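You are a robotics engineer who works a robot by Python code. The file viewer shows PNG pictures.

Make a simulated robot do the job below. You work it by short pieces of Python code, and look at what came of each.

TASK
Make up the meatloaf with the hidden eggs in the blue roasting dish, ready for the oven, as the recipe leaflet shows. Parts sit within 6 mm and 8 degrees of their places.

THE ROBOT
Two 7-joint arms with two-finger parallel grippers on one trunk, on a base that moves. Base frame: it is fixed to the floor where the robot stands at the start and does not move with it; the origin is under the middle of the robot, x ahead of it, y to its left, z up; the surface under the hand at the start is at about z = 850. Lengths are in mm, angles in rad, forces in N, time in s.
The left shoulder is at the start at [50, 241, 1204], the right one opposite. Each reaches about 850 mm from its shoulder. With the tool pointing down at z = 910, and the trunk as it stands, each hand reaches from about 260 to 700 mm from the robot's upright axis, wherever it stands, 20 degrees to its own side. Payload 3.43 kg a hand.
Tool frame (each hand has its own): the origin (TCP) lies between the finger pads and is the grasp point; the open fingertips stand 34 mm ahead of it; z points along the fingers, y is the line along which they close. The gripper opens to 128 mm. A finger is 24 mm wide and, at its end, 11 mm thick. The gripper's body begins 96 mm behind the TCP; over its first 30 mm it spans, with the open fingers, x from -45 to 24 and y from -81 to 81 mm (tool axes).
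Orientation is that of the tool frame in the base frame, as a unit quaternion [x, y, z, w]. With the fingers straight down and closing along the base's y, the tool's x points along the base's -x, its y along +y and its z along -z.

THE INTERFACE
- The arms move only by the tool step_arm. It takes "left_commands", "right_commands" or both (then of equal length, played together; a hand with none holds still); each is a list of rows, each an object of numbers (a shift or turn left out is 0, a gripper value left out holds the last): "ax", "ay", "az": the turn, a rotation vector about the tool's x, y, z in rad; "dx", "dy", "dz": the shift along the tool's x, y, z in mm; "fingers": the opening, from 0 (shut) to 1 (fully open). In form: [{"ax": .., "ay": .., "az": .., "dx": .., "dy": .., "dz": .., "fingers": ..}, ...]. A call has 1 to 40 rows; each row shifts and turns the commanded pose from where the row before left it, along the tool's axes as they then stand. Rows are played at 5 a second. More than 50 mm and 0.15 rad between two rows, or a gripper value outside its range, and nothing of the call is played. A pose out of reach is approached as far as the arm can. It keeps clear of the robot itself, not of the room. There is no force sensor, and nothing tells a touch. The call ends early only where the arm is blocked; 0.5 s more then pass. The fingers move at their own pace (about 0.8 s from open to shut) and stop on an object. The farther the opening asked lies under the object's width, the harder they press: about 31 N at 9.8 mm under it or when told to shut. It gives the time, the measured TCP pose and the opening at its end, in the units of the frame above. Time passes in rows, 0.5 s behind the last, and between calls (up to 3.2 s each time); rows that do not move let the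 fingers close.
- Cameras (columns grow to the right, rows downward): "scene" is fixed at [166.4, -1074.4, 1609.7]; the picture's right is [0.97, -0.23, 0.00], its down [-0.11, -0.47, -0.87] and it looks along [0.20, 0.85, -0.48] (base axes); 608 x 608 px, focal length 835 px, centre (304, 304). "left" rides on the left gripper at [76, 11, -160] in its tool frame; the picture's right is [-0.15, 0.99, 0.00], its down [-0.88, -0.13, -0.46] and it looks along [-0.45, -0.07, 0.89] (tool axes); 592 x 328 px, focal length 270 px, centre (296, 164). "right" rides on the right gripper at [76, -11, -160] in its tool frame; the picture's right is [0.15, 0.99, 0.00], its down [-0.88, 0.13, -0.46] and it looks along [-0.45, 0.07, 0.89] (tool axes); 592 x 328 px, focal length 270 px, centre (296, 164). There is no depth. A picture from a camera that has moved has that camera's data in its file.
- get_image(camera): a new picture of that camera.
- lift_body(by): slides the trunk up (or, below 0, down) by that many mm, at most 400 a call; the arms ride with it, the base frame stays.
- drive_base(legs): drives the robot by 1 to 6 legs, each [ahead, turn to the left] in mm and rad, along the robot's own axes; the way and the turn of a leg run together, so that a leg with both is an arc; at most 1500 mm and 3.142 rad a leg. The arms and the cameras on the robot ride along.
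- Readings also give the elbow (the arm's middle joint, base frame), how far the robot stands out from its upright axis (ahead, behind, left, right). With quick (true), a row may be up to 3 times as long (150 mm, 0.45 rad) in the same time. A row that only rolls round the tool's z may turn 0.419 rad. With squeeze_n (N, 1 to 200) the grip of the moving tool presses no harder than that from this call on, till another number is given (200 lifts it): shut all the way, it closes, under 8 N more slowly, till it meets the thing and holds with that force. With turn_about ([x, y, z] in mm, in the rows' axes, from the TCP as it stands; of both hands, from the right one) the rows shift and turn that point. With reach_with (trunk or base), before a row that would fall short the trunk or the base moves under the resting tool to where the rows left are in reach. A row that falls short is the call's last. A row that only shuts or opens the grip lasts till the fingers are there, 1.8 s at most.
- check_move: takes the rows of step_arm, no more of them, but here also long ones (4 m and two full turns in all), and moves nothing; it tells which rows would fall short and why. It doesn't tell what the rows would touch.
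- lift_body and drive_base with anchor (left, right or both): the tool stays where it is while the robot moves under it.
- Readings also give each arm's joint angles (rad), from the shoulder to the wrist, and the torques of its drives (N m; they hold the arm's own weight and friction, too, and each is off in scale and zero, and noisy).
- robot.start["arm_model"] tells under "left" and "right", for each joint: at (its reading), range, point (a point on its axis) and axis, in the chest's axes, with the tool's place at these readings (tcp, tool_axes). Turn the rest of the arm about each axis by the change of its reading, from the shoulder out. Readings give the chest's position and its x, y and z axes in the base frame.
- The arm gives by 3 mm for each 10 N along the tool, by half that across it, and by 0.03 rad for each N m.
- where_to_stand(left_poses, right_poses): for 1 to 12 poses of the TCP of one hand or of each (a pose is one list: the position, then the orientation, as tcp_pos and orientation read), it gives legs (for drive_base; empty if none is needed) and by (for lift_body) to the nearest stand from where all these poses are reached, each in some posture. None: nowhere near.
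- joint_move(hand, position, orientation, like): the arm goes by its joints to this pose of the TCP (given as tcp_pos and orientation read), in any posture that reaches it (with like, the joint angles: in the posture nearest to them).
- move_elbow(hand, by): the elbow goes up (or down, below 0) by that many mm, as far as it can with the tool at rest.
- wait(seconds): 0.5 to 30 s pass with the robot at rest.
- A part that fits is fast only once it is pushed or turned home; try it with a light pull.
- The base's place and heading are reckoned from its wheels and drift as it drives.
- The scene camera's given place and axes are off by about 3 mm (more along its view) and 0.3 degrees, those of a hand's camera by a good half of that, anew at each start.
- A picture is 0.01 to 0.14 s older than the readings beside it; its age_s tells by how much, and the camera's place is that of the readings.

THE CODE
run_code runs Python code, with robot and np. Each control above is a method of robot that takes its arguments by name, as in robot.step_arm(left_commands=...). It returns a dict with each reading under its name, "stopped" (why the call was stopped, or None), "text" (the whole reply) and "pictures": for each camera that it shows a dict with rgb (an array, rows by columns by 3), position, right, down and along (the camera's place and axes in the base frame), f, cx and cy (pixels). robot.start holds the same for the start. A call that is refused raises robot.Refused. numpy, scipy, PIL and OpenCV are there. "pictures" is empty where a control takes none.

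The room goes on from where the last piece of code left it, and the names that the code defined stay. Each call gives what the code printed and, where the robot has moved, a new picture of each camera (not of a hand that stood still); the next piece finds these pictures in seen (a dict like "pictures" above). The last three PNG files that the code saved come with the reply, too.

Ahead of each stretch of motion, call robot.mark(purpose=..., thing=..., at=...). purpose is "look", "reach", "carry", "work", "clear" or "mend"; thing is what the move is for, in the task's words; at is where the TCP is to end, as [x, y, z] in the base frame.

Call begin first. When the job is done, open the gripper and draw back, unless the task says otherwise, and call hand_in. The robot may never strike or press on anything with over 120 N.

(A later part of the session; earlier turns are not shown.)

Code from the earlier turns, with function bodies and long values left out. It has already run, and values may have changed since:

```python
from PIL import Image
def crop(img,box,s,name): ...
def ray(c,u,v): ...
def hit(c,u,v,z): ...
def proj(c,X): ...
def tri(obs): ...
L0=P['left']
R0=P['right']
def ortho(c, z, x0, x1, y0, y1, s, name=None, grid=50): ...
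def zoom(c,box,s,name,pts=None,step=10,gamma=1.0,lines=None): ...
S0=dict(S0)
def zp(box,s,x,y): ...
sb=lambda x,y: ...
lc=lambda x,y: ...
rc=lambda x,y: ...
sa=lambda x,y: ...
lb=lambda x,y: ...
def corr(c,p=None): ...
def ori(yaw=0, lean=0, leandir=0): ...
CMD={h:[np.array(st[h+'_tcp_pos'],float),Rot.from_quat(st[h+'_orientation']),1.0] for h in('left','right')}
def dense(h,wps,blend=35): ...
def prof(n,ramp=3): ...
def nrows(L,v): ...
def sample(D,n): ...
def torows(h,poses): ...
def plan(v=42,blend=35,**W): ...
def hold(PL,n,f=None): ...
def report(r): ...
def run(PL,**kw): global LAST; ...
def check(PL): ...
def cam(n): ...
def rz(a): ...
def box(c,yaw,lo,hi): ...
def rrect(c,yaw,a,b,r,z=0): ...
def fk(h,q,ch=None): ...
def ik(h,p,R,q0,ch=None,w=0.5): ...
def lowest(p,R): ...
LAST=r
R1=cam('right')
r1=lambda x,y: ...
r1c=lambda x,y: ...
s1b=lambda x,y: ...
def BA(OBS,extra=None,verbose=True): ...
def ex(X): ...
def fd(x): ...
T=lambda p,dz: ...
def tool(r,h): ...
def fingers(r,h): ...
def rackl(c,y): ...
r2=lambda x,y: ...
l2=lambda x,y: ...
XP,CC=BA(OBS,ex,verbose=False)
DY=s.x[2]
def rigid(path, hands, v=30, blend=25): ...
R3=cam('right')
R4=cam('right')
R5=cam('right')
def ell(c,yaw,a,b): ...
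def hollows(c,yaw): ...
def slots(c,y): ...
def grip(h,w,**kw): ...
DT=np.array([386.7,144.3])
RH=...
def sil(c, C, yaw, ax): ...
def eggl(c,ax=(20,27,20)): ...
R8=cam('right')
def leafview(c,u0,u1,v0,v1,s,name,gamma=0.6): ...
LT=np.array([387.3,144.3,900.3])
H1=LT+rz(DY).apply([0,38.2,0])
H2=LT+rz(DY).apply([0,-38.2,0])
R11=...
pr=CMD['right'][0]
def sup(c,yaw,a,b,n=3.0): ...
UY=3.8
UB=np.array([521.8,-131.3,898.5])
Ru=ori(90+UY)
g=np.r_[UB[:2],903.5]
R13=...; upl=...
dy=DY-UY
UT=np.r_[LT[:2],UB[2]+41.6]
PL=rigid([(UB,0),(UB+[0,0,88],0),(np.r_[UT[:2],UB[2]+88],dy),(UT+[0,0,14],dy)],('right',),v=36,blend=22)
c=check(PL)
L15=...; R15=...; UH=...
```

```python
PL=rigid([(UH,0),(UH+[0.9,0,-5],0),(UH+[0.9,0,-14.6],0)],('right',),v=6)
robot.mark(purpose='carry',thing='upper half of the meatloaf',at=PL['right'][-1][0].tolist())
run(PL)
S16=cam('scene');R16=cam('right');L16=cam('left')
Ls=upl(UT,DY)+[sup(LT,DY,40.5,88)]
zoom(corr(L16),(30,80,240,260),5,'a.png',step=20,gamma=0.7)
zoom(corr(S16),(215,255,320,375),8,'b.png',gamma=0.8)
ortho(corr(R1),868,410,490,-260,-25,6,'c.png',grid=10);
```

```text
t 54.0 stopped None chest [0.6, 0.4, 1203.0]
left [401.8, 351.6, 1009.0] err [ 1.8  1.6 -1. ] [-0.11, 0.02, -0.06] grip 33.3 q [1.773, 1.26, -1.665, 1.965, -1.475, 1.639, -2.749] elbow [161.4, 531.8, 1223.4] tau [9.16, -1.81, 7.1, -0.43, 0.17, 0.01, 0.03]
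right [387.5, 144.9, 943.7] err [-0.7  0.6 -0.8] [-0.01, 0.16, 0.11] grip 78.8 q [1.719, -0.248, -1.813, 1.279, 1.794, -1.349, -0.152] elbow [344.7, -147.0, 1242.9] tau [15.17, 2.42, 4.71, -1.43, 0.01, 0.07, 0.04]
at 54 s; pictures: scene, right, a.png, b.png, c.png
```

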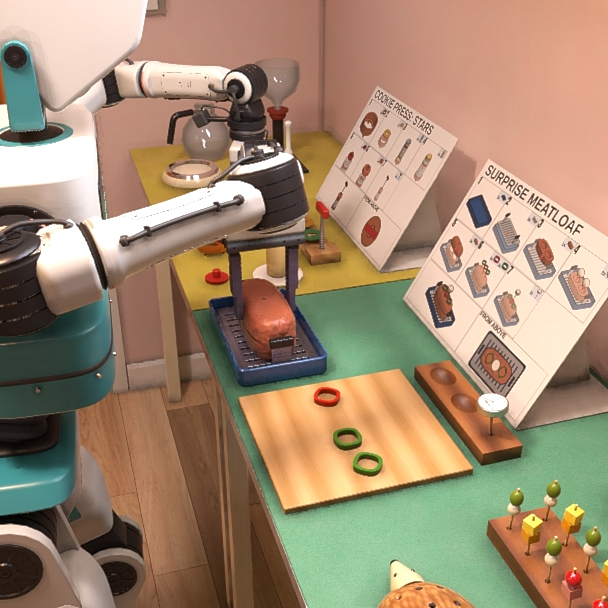

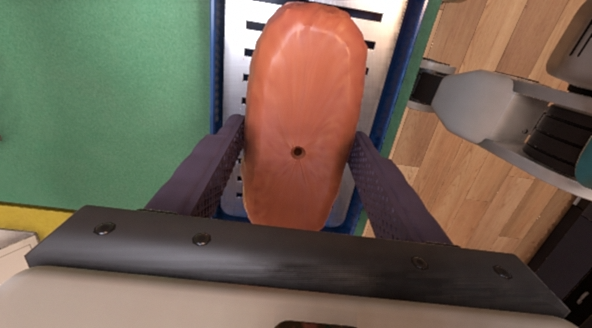

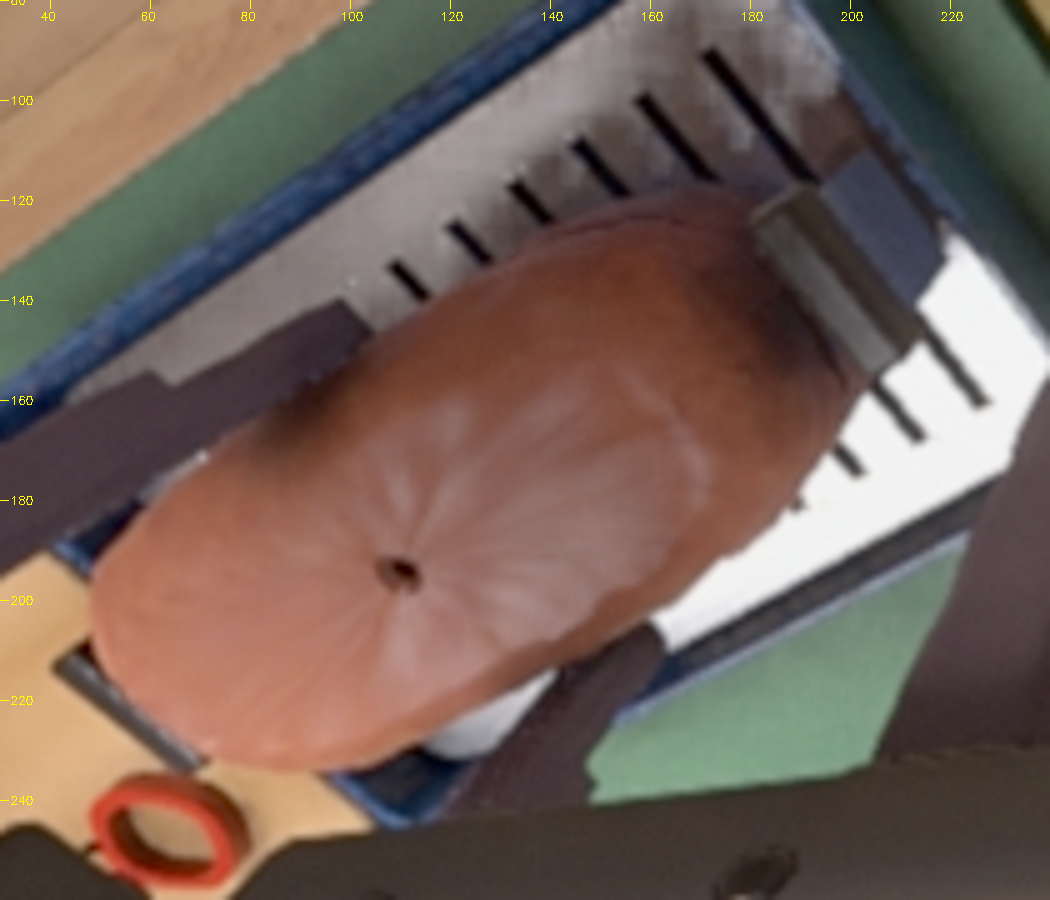

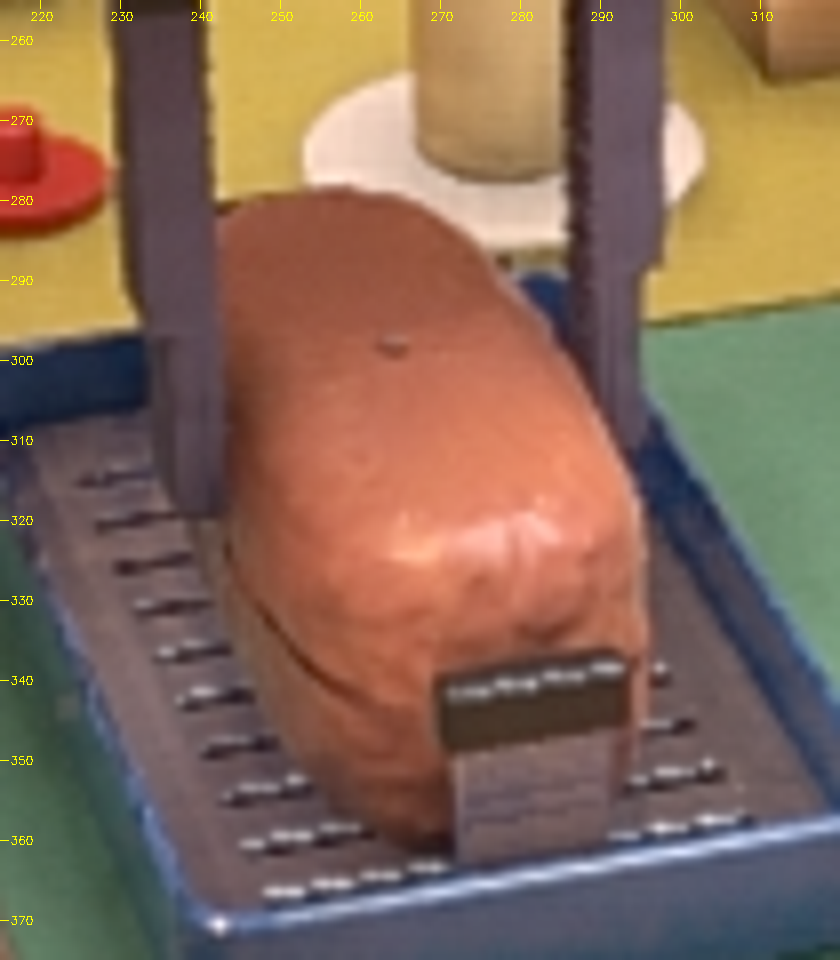

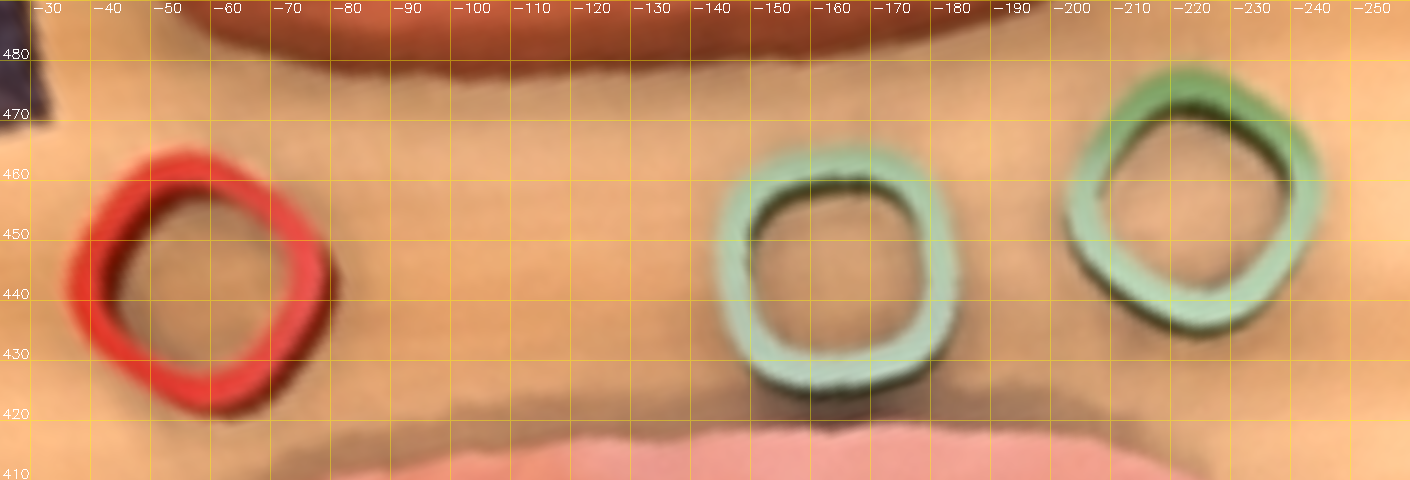

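```python
from scipy.ndimage import map_coordinates
def ringc(c,ph,r0,k=0.055):
    t=np.linspace(0,2*np.pi,97);r=r0*(1+k*np.cos(4*(t-np.radians(ph))));return np.c_[r*np.cos(t),r*np.sin(t),0*t]+c
def ringl(c,ph): return [ringc(c,ph,20.5),ringc(c,ph,15.3)]
def fitring(c,C,ph,col):
    img=c['rgb'].astype(float)+1
    ch=(img[...,1]-img[...,0])/img.sum(2) if col=='g' else (img[...,0]-img[...,1])/img.sum(2)
    br=img.max(2)/255
    def sc(x):
        def at(r,m):
            uv=proj(c,ringc(np.r_[x[:2],C[2]],x[2],r))-0.5;return map_coordinates(m,[uv[:,1],uv[:,0]],order=1,mode='nearest').mean()
        m=(ch-np.median(ch[max(0,int(proj(c,C)[1])-3):int(proj(c,C)[1])+3,int(proj(c,C)[0])-3:int(proj(c,C)[0])+3]))*br
        return -(sum(at(r,m) for r in(16.2,17.9,19.6))/3-sum(at(r,m) for r in(14.2,21.6))/2)
    from scipy.optimize import minimize
    x0=np.r_[C[:2],ph];s=minimize(sc,x0,method='Nelder-Mead',options=dict(initial_simplex=np.vstack([x0,x0+np.diag([1,1,4])]),xatol=.03,fatol=1e-6));return s.x
for k,ph,col,ims in(('red',6,'r',(R1,R3,R4)),('g1',49,'g',(R0,R1,R3,R5,R13,L0)),('g2',6,'g',(R0,R1,L0))):
    for im in ims: print(k,fitring(corr(im),XP[k],ph,col),end=' ')
    print()
RG={'red':(XP['red'],5),'g1':(XP['g1'],49),'g2':(XP['g2'],5)}
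zoom(corr(R13),(330,0,480,245),5,'a.png',step=20,lines=sum([ringl(*v) for v in RG.values()],[]));
```

```text
red [442.9 -58.3   8.8] red [444.  -57.3  12.3] red [444.9 -57.3  11.9] 
g1 [ 447.2 -164.5   51. ] g1 [ 445.5 -164.4   51.2] g1 [ 446.2 -164.2   52.6] g1 [ 445.9 -164.2   53.3] g1 [ 444.4 -165.4   51.5] g1 [ 446.1 -164.4   50.4] 
g2 [ 458.6 -224.3   10.4] g2 [ 457.1 -224.1    8.5] g2 [ 457.6 -223.8    8.8]
at 54 s; pictures: a.png
```

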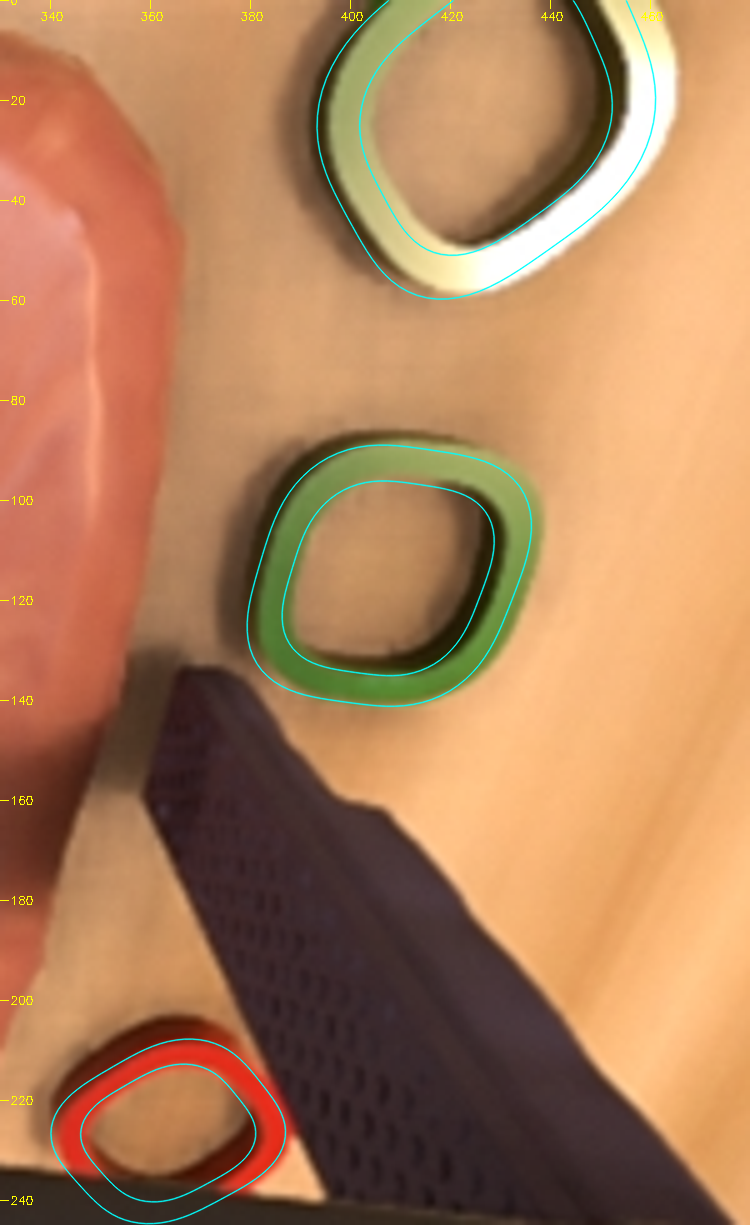

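```python
RG={'red':(np.array([443.6,-58.0,868.1]),10),'g1':(np.array([445.8,-164.5,868.1]),51.5),'g2':(np.array([457.5,-224.1,868.1]),9.2)}
pr=CMD['right'][0]
robot.mark(purpose='clear',thing='upper half of the meatloaf',at=(pr+[0,0,55]).tolist())
grip('right',98)
R17=cam('right')
C,ph=RG['g2'];Rg=ori(90+ph,6,90+ph);g=np.r_[C[:2],864.5]-Rg.apply([0,0,30.8])
PL=plan(right=[(pr+[0,0,60],),(g+[0,10,70],Rg,62),(g,)],blend=25,v=40)
c=check(PL)
if 'every row is in reach' in c['text']:
    robot.mark(purpose='reach',thing='first green pepper ring',at=g.tolist())
    run(PL)
    S18=cam('scene');R18=cam('right');L18=cam('left')
    zoom(corr(R18),(220,60,380,220),6,'a.png',step=20,lines=ringl(C,ph)+fingers(LAST,'right'))
    zoom(corr(S18),(320,400,420,500),8,'b.png',lines=ringl(C,ph)+fingers(LAST,'right'))
    zoom(corr(L18),(30,80,240,260),5,'c.png',step=20,gamma=0.7,lines=[ell(UT,0,4,4)])
```

```text
t 54.8 stopped None chest [0.5, 0.3, 1203.0]
left [401.7, 351.6, 1009.0] err [ 1.7  1.6 -1. ] [-0.11, 0.02, -0.06] grip 33.3 q [1.773, 1.26, -1.665, 1.965, -1.475, 1.637, -2.749] elbow [161.4, 531.8, 1223.4] tau [8.9, -1.87, 7.03, -0.35, 0.15, 0.02, 0.02]
right [388.7, 145.3, 944.8] err [0.5 1.  0.3] [0.08, 0.08, 0.03] grip 97.9 q [1.719, -0.248, -1.812, 1.279, 1.794, -1.351, -0.152] elbow [343.0, -141.4, 1243.3] tau [14.18, 2.15, 3.88, -1.38, 0.05, 0.0, -0.01]
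15 rows: every row is in reach
t 58.2 stopped None chest [-0.2, -0.1, 1203.5]
left [402.4, 350.7, 1009.8] err [ 2.4  0.7 -0.2] [-0.13, -0.1, -0.06] grip 33.3 q [1.77, 1.26, -1.667, 1.965, -1.478, 1.634, -2.749] elbow [162.0, 530.2, 1227.2] tau [8.63, -2.13, 6.93, -0.31, 0.1, -0.07, 0.03]
right [455.4, -227.6, 895.5] err [-2.6 -0.3  0.4] [-0.14, -0.01, 0.06] grip 62.5 q [1.651, 0.862, -1.909, 1.77, 1.651, -1.218, -0.859] elbow [266.5, -464.3, 1215.0] tau [11.0, -1.0, 2.7, -0.68, -0.21, 0.51, 0.06]
at 58 s; pictures: scene, right, a.png, b.png, c.png
```

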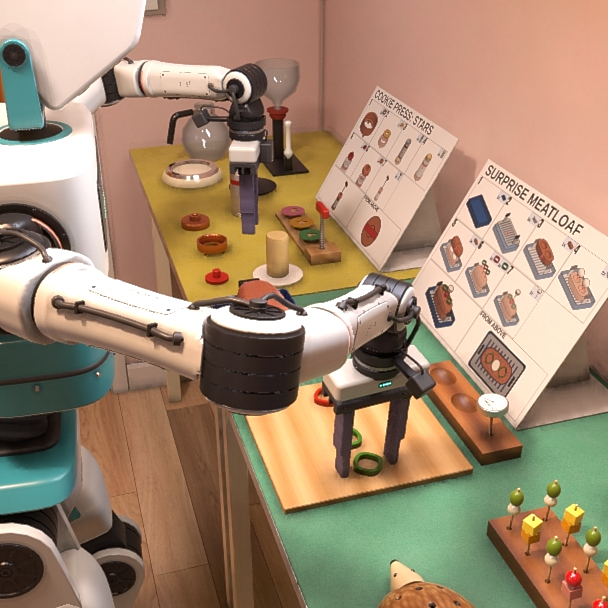

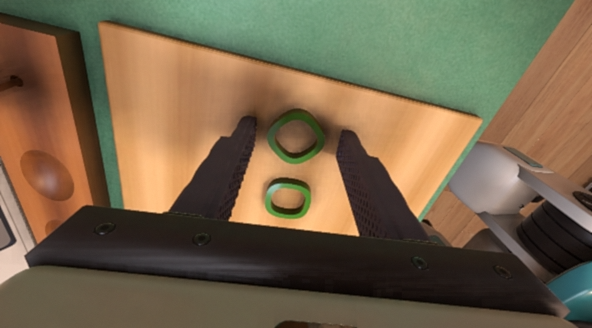

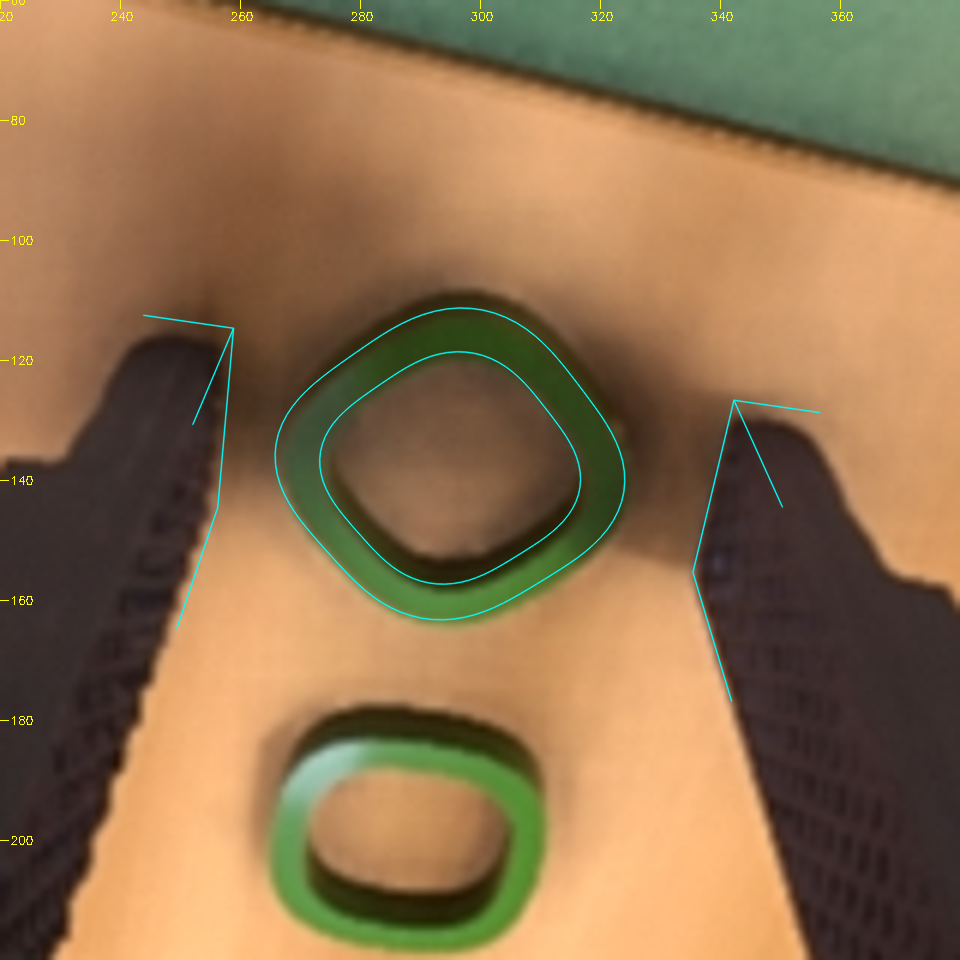

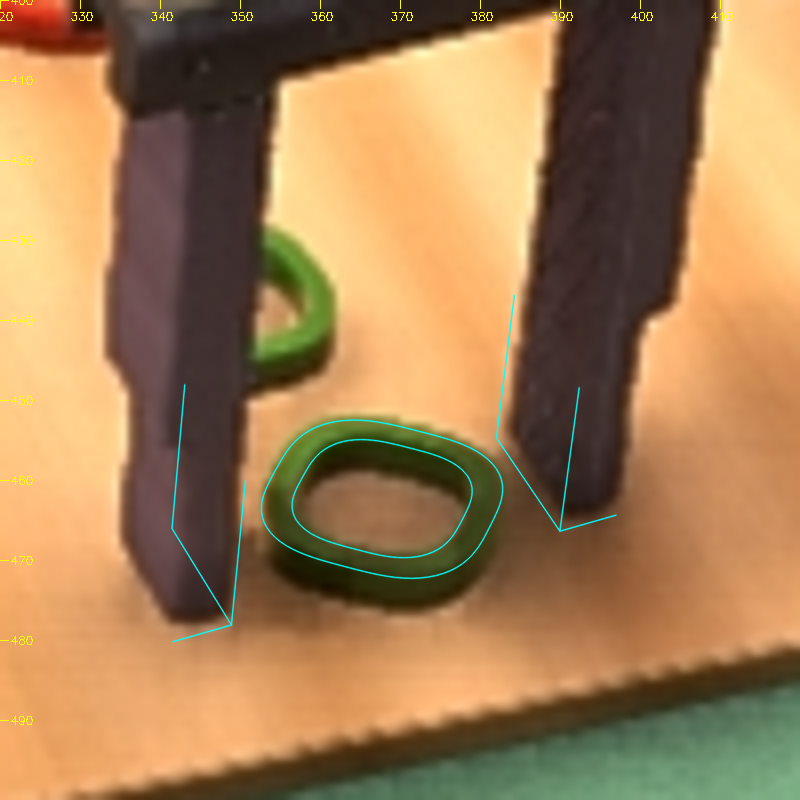

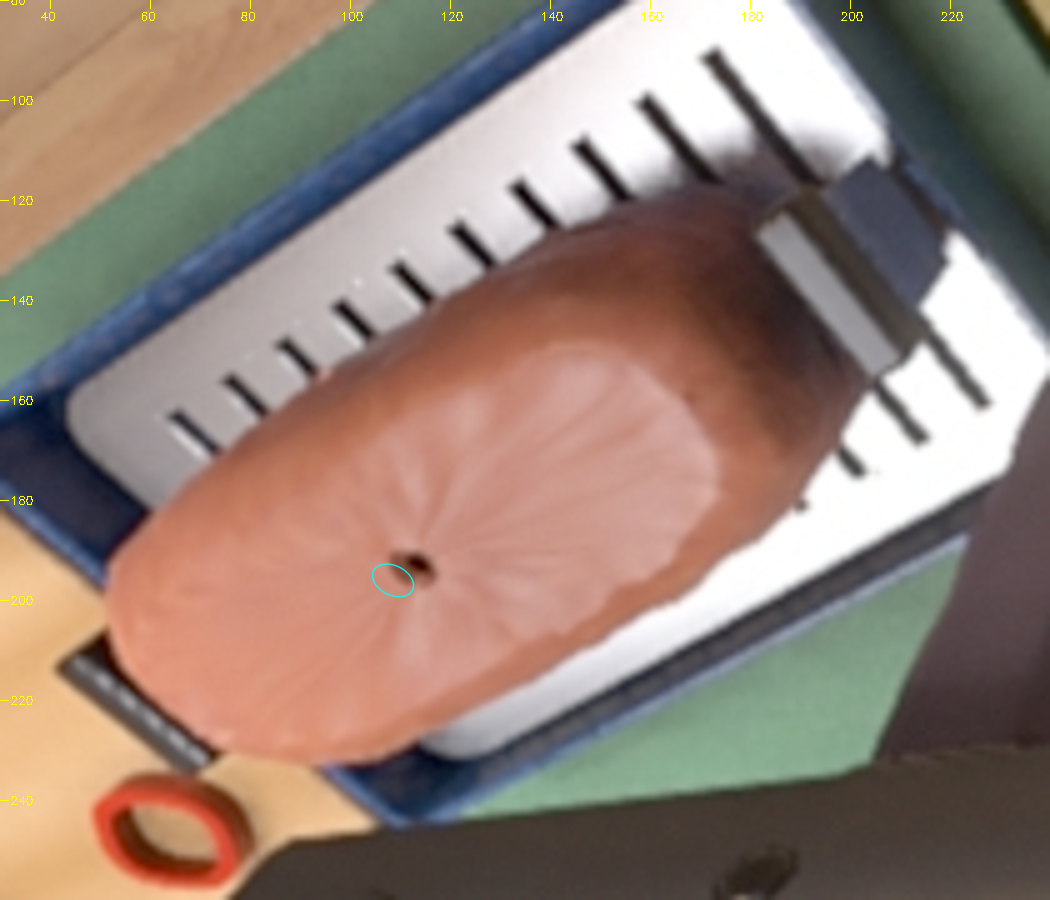

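```python
p,R,f=CMD['right'];p=p+[1.4,0,-0.3]
run({'right':[(p,R,f),(p,R,0.)]},squeeze_n=5)
R19=cam('right');G19=LAST
zoom(corr(R19),(220,60,380,220),6,'a.png',step=20,gamma=0.7,lines=ringl(C,ph)+fingers(LAST,'right'))
a=zoom(R17,(280,135,315,170),14,'b.png',step=5);b=zoom(L18,(95,175,130,210),14,'b.png',step=5);d=zoom(R16,(280,135,315,170),14,'b.png',step=5)
Image.fromarray(np.hstack([d,a,b])).save('b.png')
```

```text
t 60.2 stopped None chest [0.2, -0.2, 1203.3]
left [402.6, 350.7, 1009.5] err [ 2.6  0.7 -0.5] [-0.11, 0.02, -0.06] grip 33.3 q [1.772, 1.26, -1.667, 1.965, -1.477, 1.634, -2.749] elbow [162.0, 530.2, 1227.2] tau [8.97, -1.83, 7.01, -0.4, 0.15, 0.03, 0.03]
right [458.1, -226.7, 896.4] err [-1.3  0.6  1.6] [-0.31, -0.01, -0.1] grip 40.7 q [1.651, 0.859, -1.908, 1.763, 1.651, -1.222, -0.86] elbow [267.2, -462.8, 1216.2] tau [11.15, 0.43, 2.48, -0.16, -0.11, 0.3, -0.02]
at 60 s; pictures: scene, right, a.png, b.png
```

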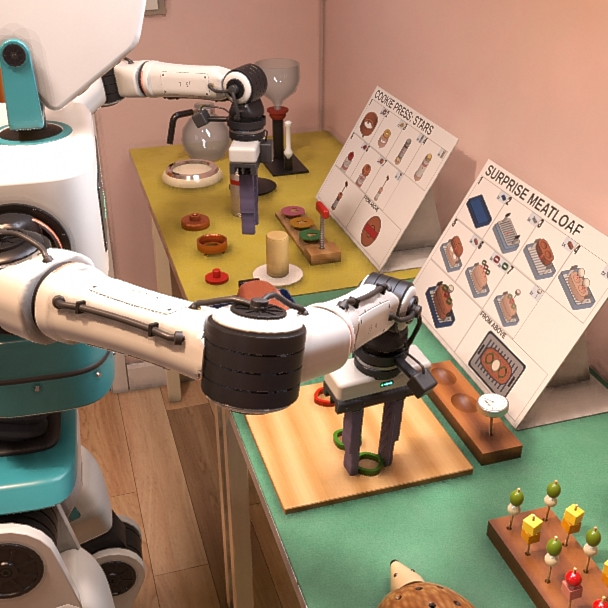

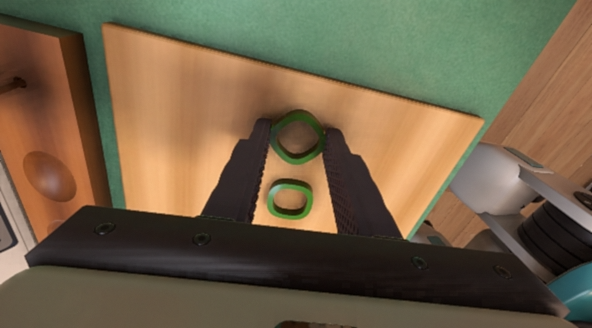

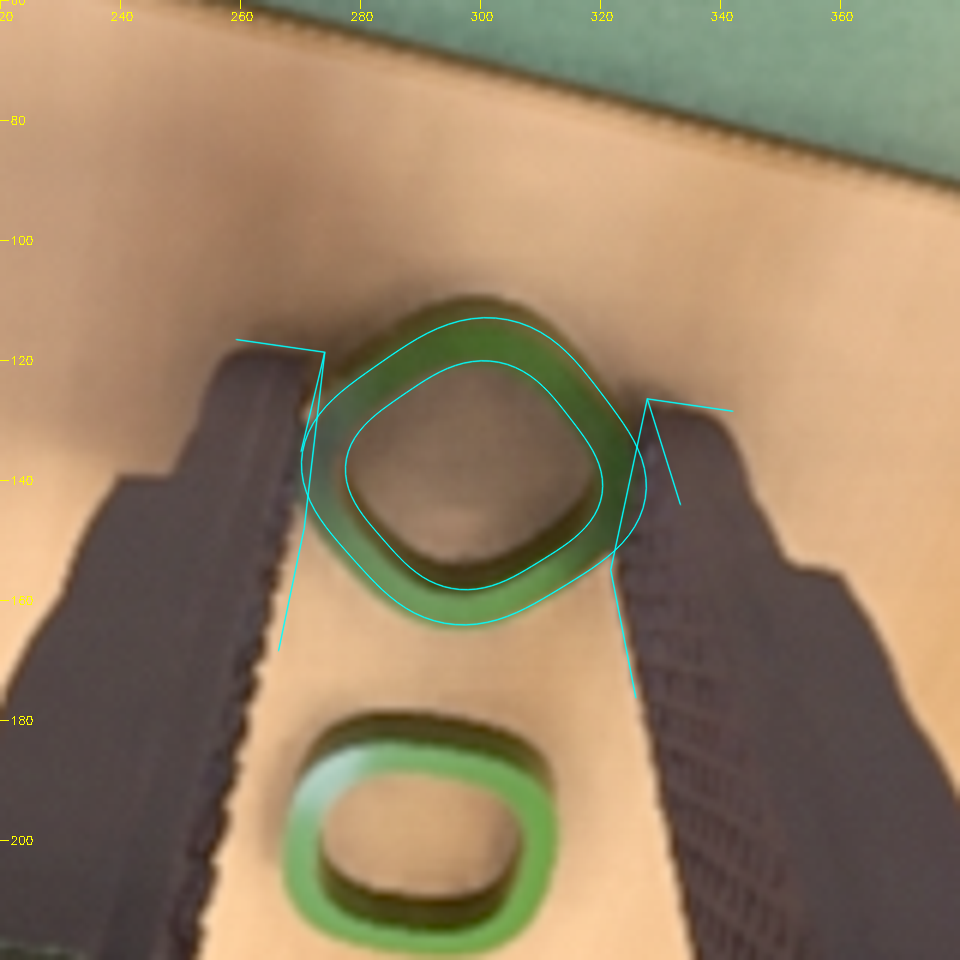

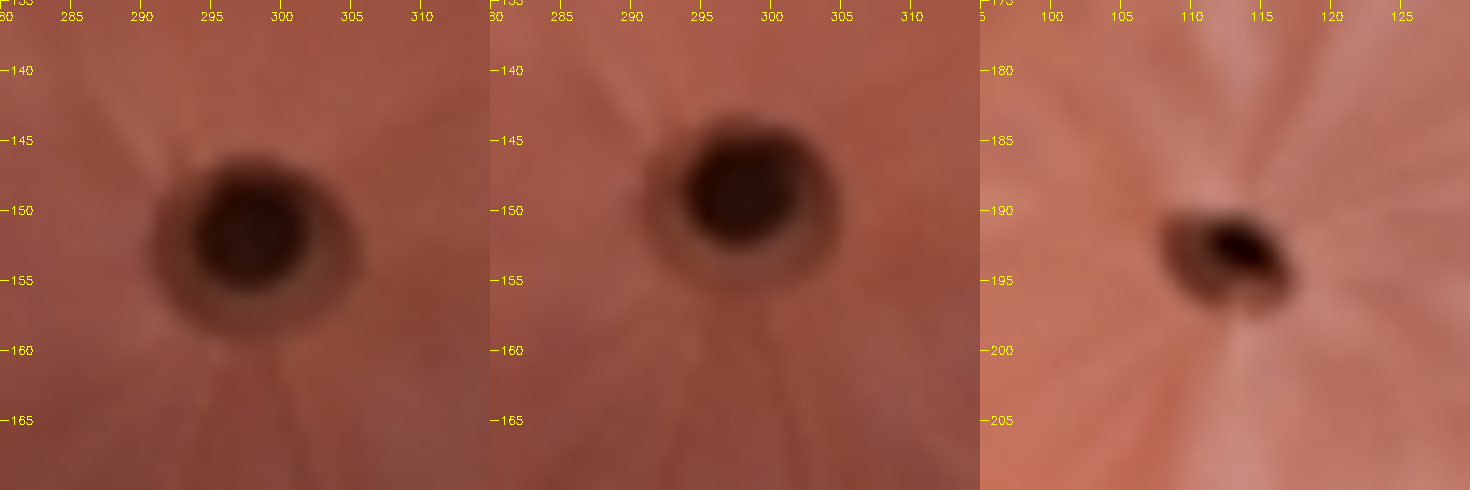

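```python
print('before',tri([(corr(R16),298.2,152.6),(corr(L16),109.8,195)]))
print('hover',tri([(corr(R15),298.2,152.6),(corr(L15),99.6,202.2)]))
print('after',tri([(corr(R17),298,149.7),(corr(L18),112.7,193.8)]))
print('board',tri([(corr(R13),298.0,152.6),(corr(R11),456,178.5),(corr(R8),512,74),(corr(R1),306.3,160.9)]))
```

```text
before (array([386.8, 144.4, 938.4]), [array([-0.2,  0. ]), array([-0.1, -0.1])])
hover (array([385.3, 143.4, 952.1]), [array([-0.7,  0. ]), array([-0.4, -0.3])])
after (array([388. , 143.4, 933.7]), [array([-1.,  0.]), array([-0.6, -0.4])])
board (array([ 521. , -130.9,  896.5]), [array([0.5, 0.8]), array([-1.1,  0.2]), array([ 1. , -1.6]), array([ 0.1, -0.1])])
at 60 s; pictures: none, as the robot has not moved
```

```python
UT=np.array([387.5,144.0,935.5])
def ringto(C,ph,off,dz,lift=120):
    T_=UT+rz(DY).apply([0,off,0])+[0,0,9.4]
    dy=DY-ph
    PL=rigid([(C,0),(C+[0,0,lift-20],0),(T_+[0,0,34],dy),(T_+[0,0,dz],dy)],('right',),v=40,blend=30)
    return PL,T_
PL,T1=ringto(C,ph,45,7)
c=check(PL)
if 'every row is in reach' in c['text']:
    robot.mark(purpose='carry',thing='first green pepper ring',at=(PL['right'][-1][0]-[0,0,7]).tolist())
    run(PL)
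    S20=cam('scene');R20=cam('right');L20=cam('left')
    Ls=ringl(T1+[0,0,7],DY)+[ell(UT,0,4.7,4.7)]
    zoom(corr(R20),(220,30,380,220),6,'a.png',step=20,gamma=0.7,lines=Ls)
    zoom(corr(L20),(70,130,200,230),8,'b.png',step=10,gamma=0.7,lines=Ls)
    zoom(corr(S20),(225,255,305,345),10,'c.png',gamma=0.8,lines=Ls)
```

```text
16 rows: every row is in reach
t 64.0 stopped None chest [-0.6, 0.6, 1204.7]
left [401.6, 352.0, 1010.3] err [1.6 2.  0.3] [-0.11, 0.02, -0.06] grip 33.3 q [1.77, 1.26, -1.667, 1.965, -1.478, 1.634, -2.749] elbow [162.0, 530.2, 1227.2] tau [8.82, -1.49, 7.01, -0.4, 0.16, 0.02, 0.03]
right [385.0, 186.1, 979.6] err [-1.2  0.5  1. ] [0.08, 0.06, -0.13] grip 40.7 q [1.756, -0.295, -1.749, 1.206, 1.84, -1.318, -0.175] elbow [335.3, -131.5, 1252.3] tau [14.36, 2.99, 4.15, -1.46, 0.05, 0.19, 0.05]
at 64 s; pictures: scene, right, a.png, b.png, c.png
```

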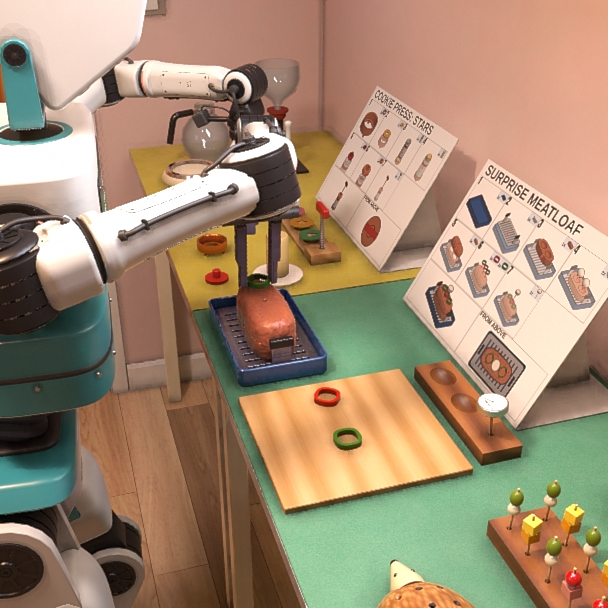

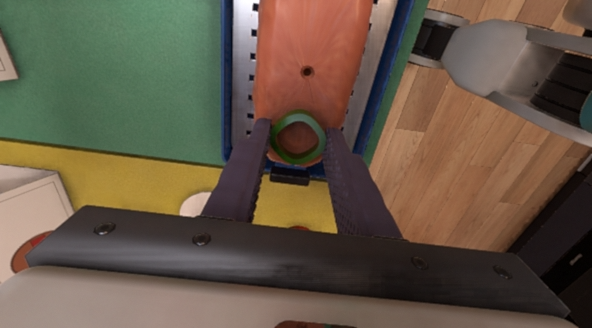

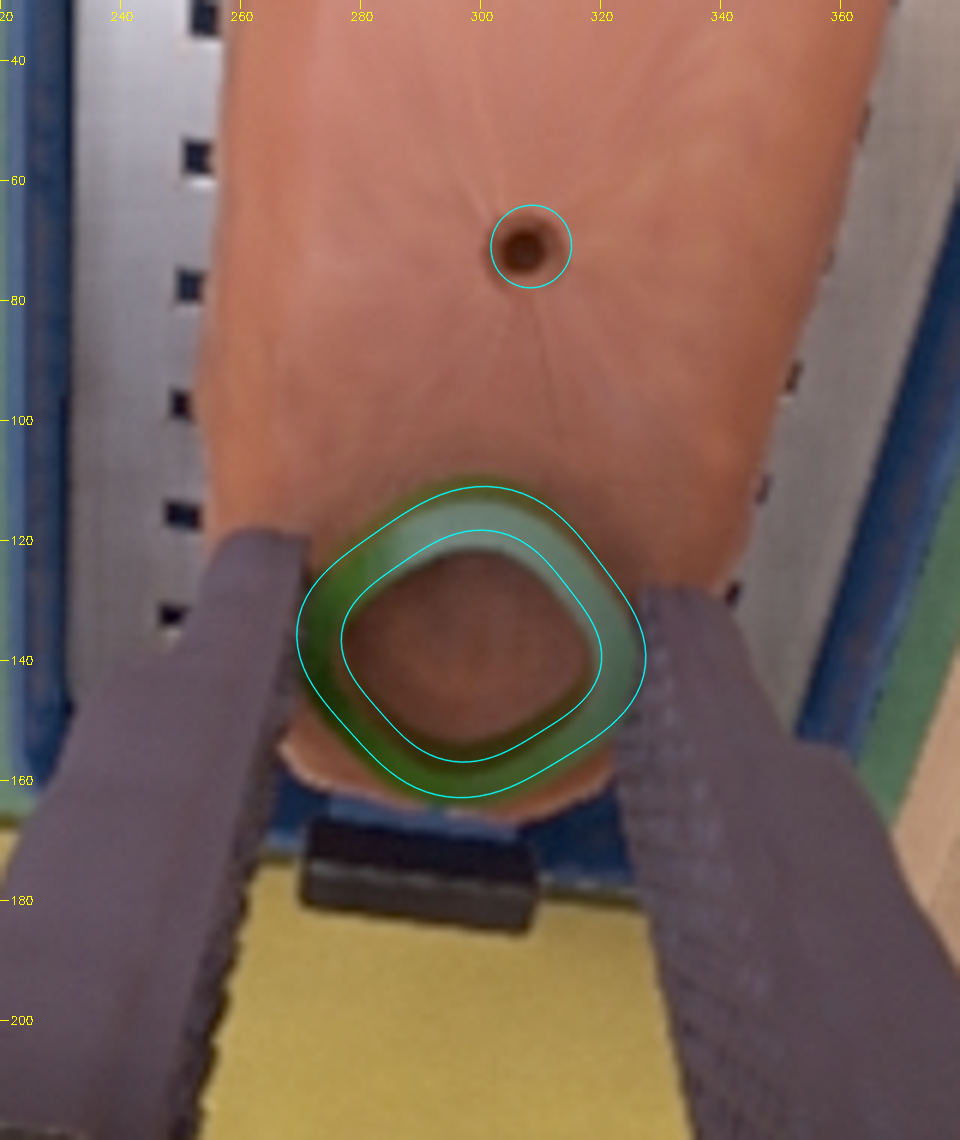

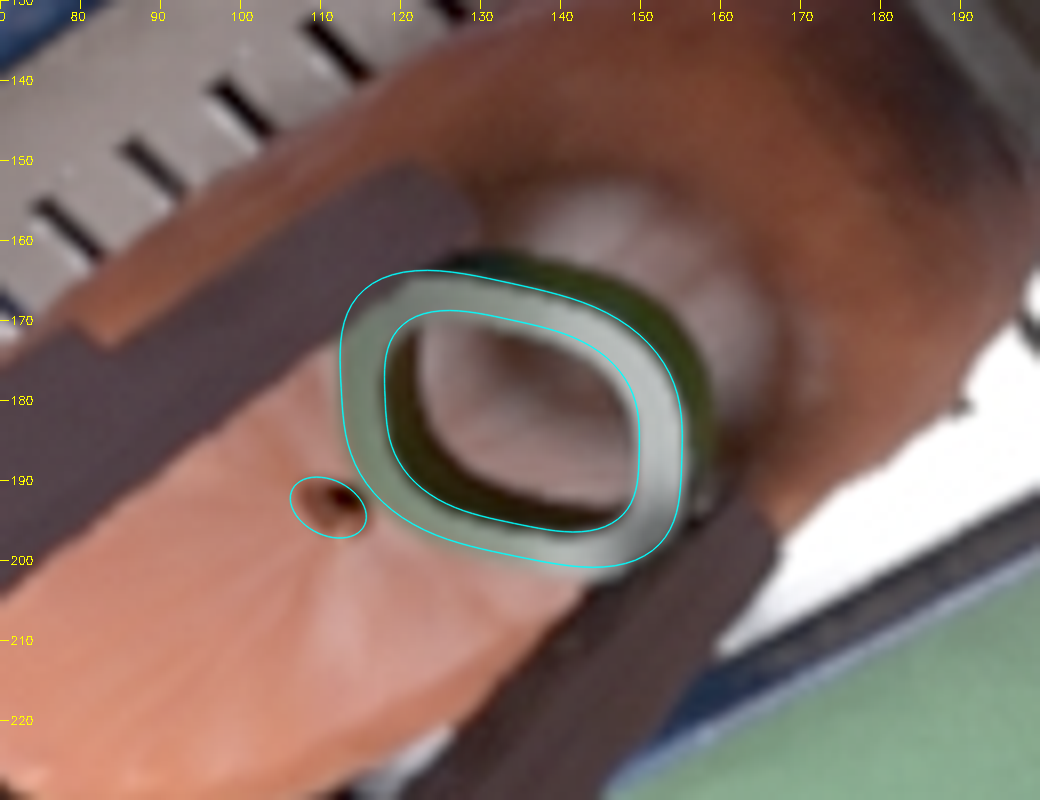

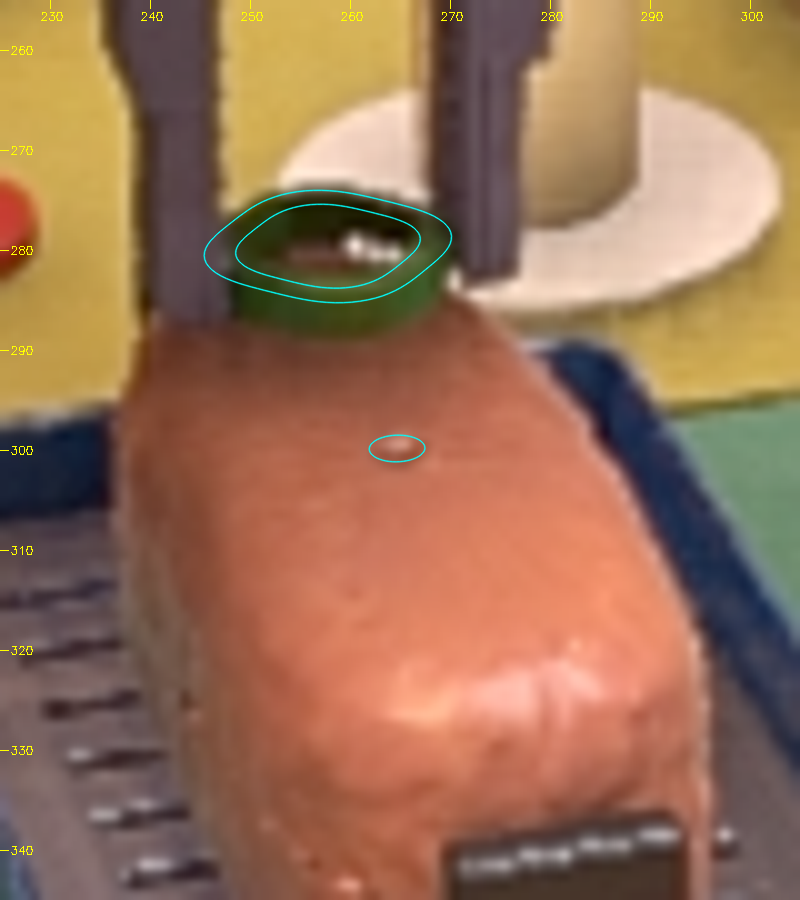

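```python
p,R,f=CMD['right']
robot.mark(purpose='carry',thing='first green pepper ring',at=(p+[0,0,-8]).tolist())
run(plan(right=[(p+[0,0,-8.2],)],v=5))
pr=CMD['right'][0]
robot.mark(purpose='clear',thing='first green pepper ring',at=(pr+[0,0,35]).tolist())
grip('right',58)
R21=cam('right');L21=cam('left')
Ls=ringl(T1,DY)+[ell(UT,0,4.7,4.7)]
zoom(corr(R21),(220,30,380,220),5,'a.png',step=20,gamma=0.7,lines=Ls)
C,ph=RG['red'];Rg=ori(90+ph);g=np.r_[C[:2],894.3]
PL=plan(right=[(pr+[0,0,38],),(g+[0,6,95],Rg,60),(g,)],blend=25,v=40)
c=check(PL)
if 'every row is in reach' in c['text']:
    robot.mark(purpose='reach',thing='red pepper ring',at=g.tolist())
    run(PL)
    S22=cam('scene');R22=cam('right');L22=cam('left')
    zoom(corr(R22),(220,60,380,220),5,'b.png',step=20,gamma=0.7,lines=ringl(C,ph)+fingers(LAST,'right'))
    zoom(corr(L22),(70,130,200,230),8,'c.png',step=10,gamma=0.7,lines=Ls)
```

```text
t 64.9 stopped None chest [-0.6, 0.6, 1204.7]
left [401.5, 352.0, 1010.2] err [1.5 2.  0.2] [-0.11, 0.02, -0.06] grip 33.3 q [1.77, 1.26, -1.667, 1.965, -1.478, 1.634, -2.749] elbow [162.0, 530.2, 1227.2] tau [9.17, -1.97, 7.08, -0.38, 0.16, 0.04, 0.02]
right [385.9, 186.5, 970.9] err [-0.3  0.9  0.5] [0.17, -0.02, -0.05] grip 40.7 q [1.738, -0.297, -1.759, 1.206, 1.826, -1.306, -0.173] elbow [335.7, -130.3, 1248.6] tau [13.62, 1.92, 4.05, -1.62, 0.02, 0.21, -0.01]
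t 65.7 stopped None chest [-0.6, 0.6, 1204.7]
left [401.5, 352.0, 1010.2] err [1.5 2.  0.2] [-0.11, 0.02, -0.06] grip 33.3 q [1.77, 1.26, -1.667, 1.965, -1.478, 1.634, -2.749] elbow [162.0, 530.2, 1227.2] tau [9.12, -2.14, 7.15, -0.39, 0.16, 0.03, 0.03]
right [385.8, 186.5, 970.9] err [-0.4  0.9  0.5] [0.17, -0.02, -0.05] grip 57.5 q [1.738, -0.297, -1.759, 1.206, 1.826, -1.306, -0.173] elbow [335.7, -130.3, 1248.6] tau [14.13, 1.88, 3.94, -1.82, 0.05, 0.16, 0.0]
12 rows: every row is in reach
t 68.9 stopped None chest [-0.5, 1.8, 1206.6]
left [401.4, 352.0, 1010.2] err [1.4 2.  0.2] [-0.11, 0.02, -0.06] grip 33.3 q [1.766, 1.262, -1.67, 1.967, -1.482, 1.628, -2.749] elbow [161.8, 531.0, 1224.2] tau [9.22, -1.63, 7.1, -0.41, 0.18, 0.05, 0.02]
right [442.2, -56.9, 896.5] err [-1.4  1.1  2.2] [-0.0, -0.0, 0.14] grip 61.4 q [1.672, 0.333, -1.936, 1.663, 1.641, -1.234, -0.447] elbow [347.8, -325.1, 1229.6] tau [13.64, 0.21, 3.62, -1.16, 0.04, -0.01, -0.02]
at 69 s; pictures: scene, right, a.png, b.png, c.png
```

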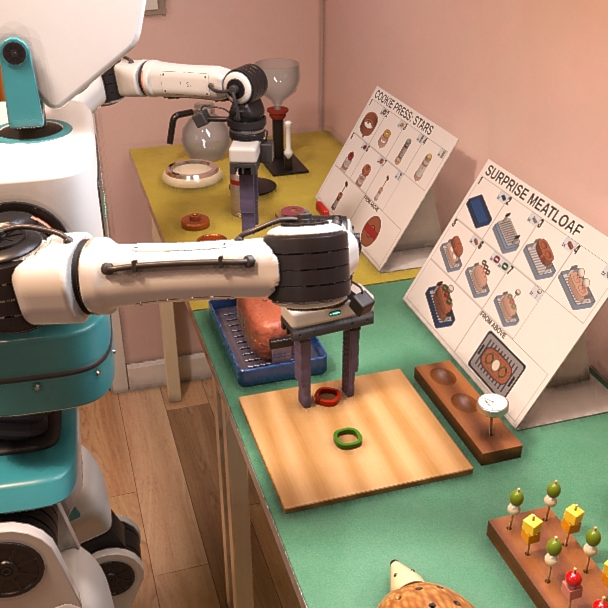

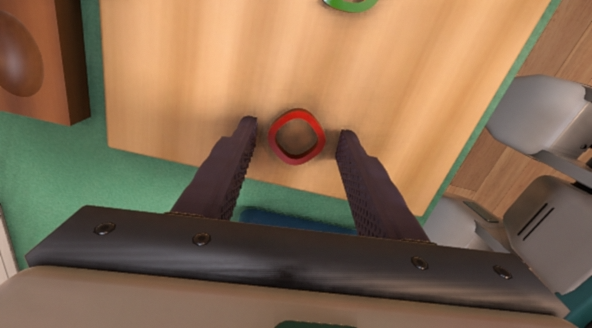

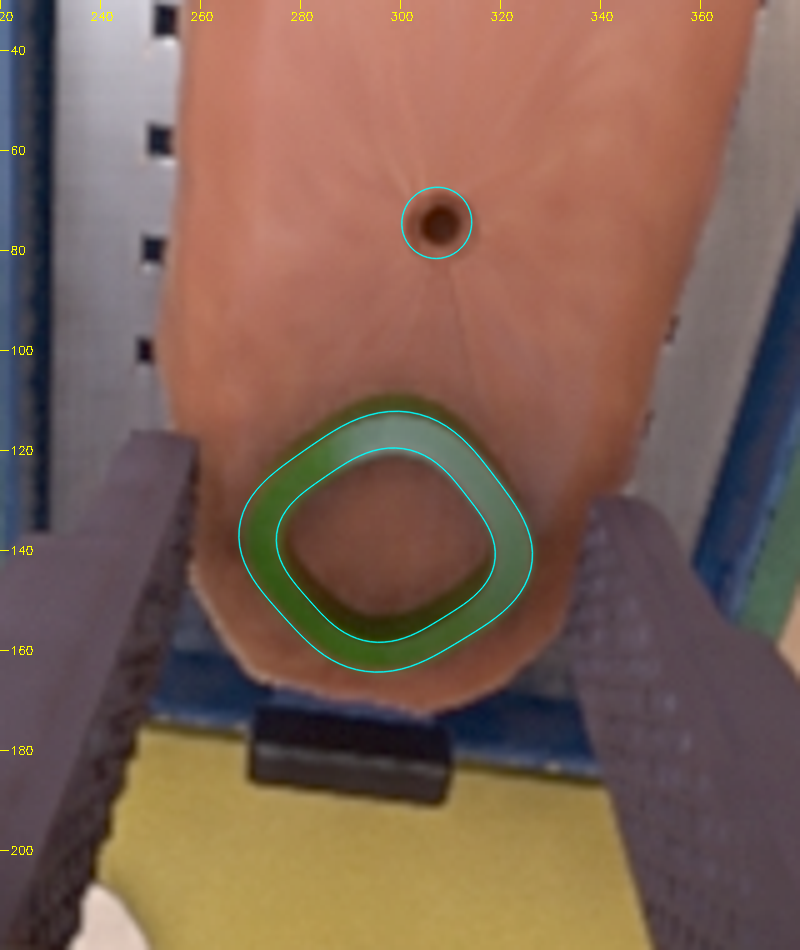

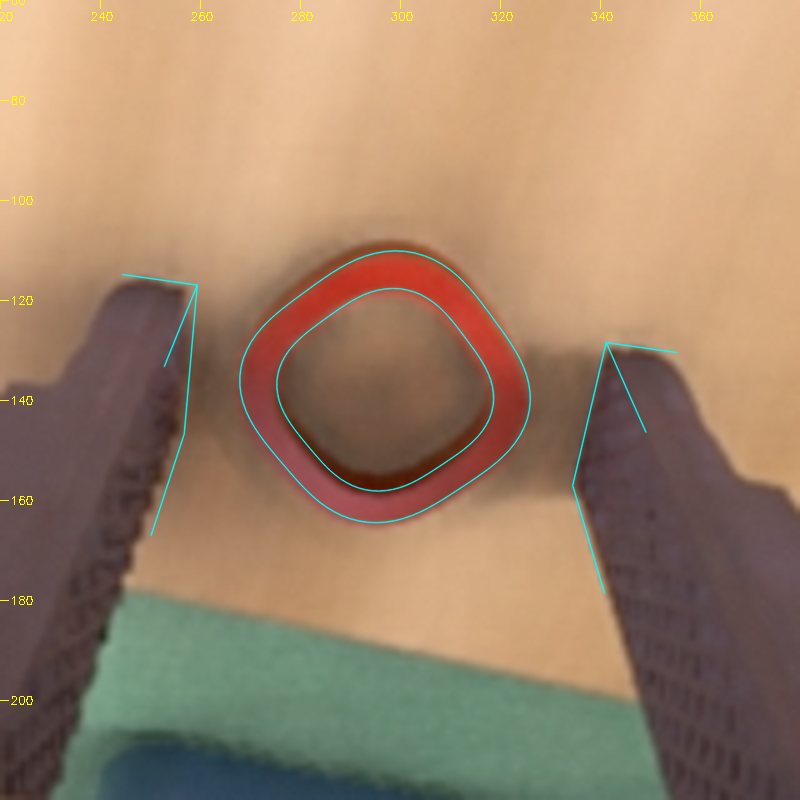

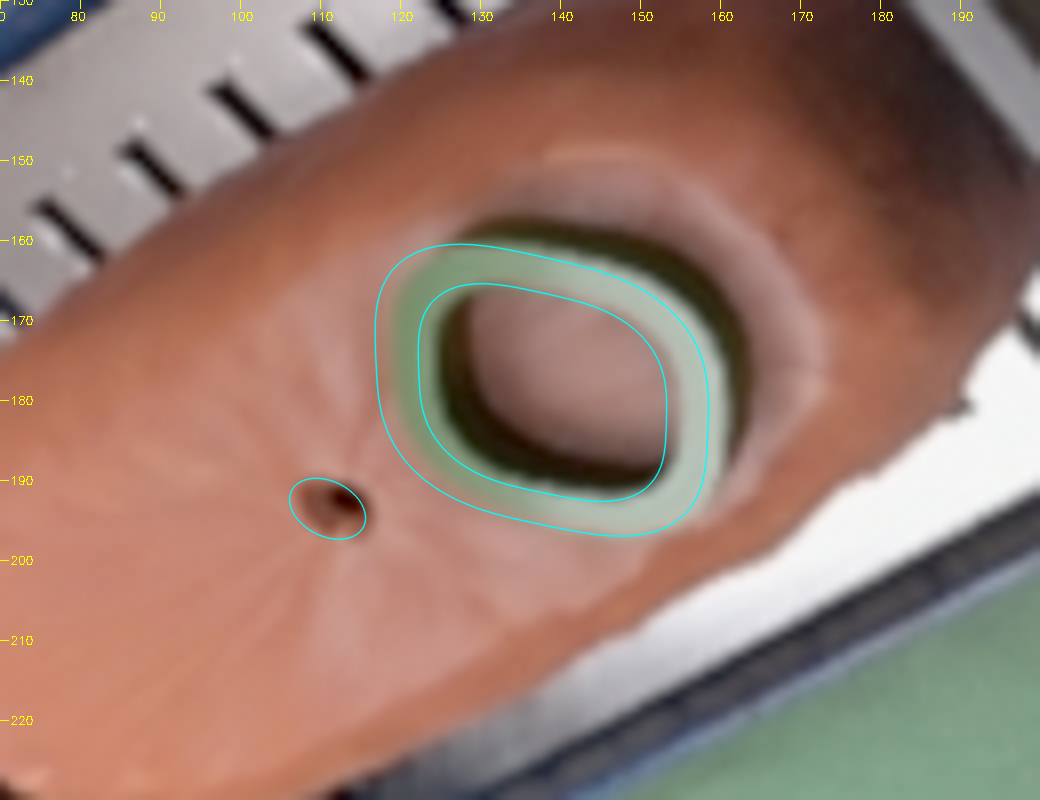

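```python
p,R,f=CMD['right'];p=p+[0.9,0,-0.8]
run({'right':[(p,R,f),(p,R,0.)]},squeeze_n=5)
assert 37<LAST['right_grip_width']<45
print('ring in tool',tool(LAST,'right')[1].inv().apply(C-tool(LAST,'right')[0]))
C2=C+[0.9,0,-1.5]
PL,T2=ringto(C2,ph,0,12)
c=check(PL)
if 'every row is in reach' in c['text']:
    robot.mark(purpose='carry',thing='red pepper ring',at=(PL['right'][-1][0]-[0,0,12]).tolist())
    run(PL)
    S23=cam('scene');R23=cam('right');L23=cam('left')
    Ls=ringl(T2+[0,0,12],DY)+[ell(UT,0,4.7,4.7)]+ringl(T1,DY)
    zoom(corr(R23),(220,70,380,230),6,'a.png',step=20,gamma=0.7,lines=Ls)
    zoom(corr(L23),(60,140,190,240),8,'b.png',step=10,gamma=0.7,lines=Ls)
    zoom(corr(S23),(225,255,305,345),10,'c.png',gamma=0.8,lines=Ls)
```

```text
t 71.4 stopped None chest [-0.8, 1.8, 1206.6]
left [401.2, 352.0, 1010.4] err [1.2 2.  0.4] [-0.11, 0.02, -0.06] grip 33.3 q [1.766, 1.26, -1.67, 1.967, -1.48, 1.628, -2.749] elbow [161.8, 531.0, 1224.2] tau [9.13, -1.87, 7.08, -0.34, 0.16, 0.04, 0.02]
right [445.0, -56.3, 895.7] err [0.5 1.7 2.2] [-0.0, -0.0, 0.14] grip 40.5 q [1.672, 0.333, -1.934, 1.66, 1.641, -1.236, -0.452] elbow [346.7, -327.5, 1229.9] tau [13.3, 0.44, 2.79, -0.73, 0.06, 0.27, -0.06]
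ring in tool [ 1.4  1.7 27.6]
11 rows: every row is in reach
t 74.1 stopped None chest [-0.3, 0.6, 1203.8]
left [401.6, 351.9, 1010.4] err [1.6 1.9 0.4] [-0.11, 0.02, -0.06] grip 33.3 q [1.773, 1.26, -1.665, 1.965, -1.475, 1.637, -2.749] elbow [163.8, 530.8, 1223.0] tau [8.84, -1.52, 7.0, -0.35, 0.15, 0.0, 0.04]
right [388.3, 144.1, 984.4] err [0.8 0.1 0.6] [-0.01, 0.16, 0.19] grip 40.6 q [1.806, -0.239, -1.778, 1.281, 1.874, -1.389, -0.169] elbow [340.0, -149.0, 1267.5] tau [13.43, 2.11, 4.07, -2.2, 0.05, -0.1, -0.08]
at 74 s; pictures: scene, right, a.png, b.png, c.png
```

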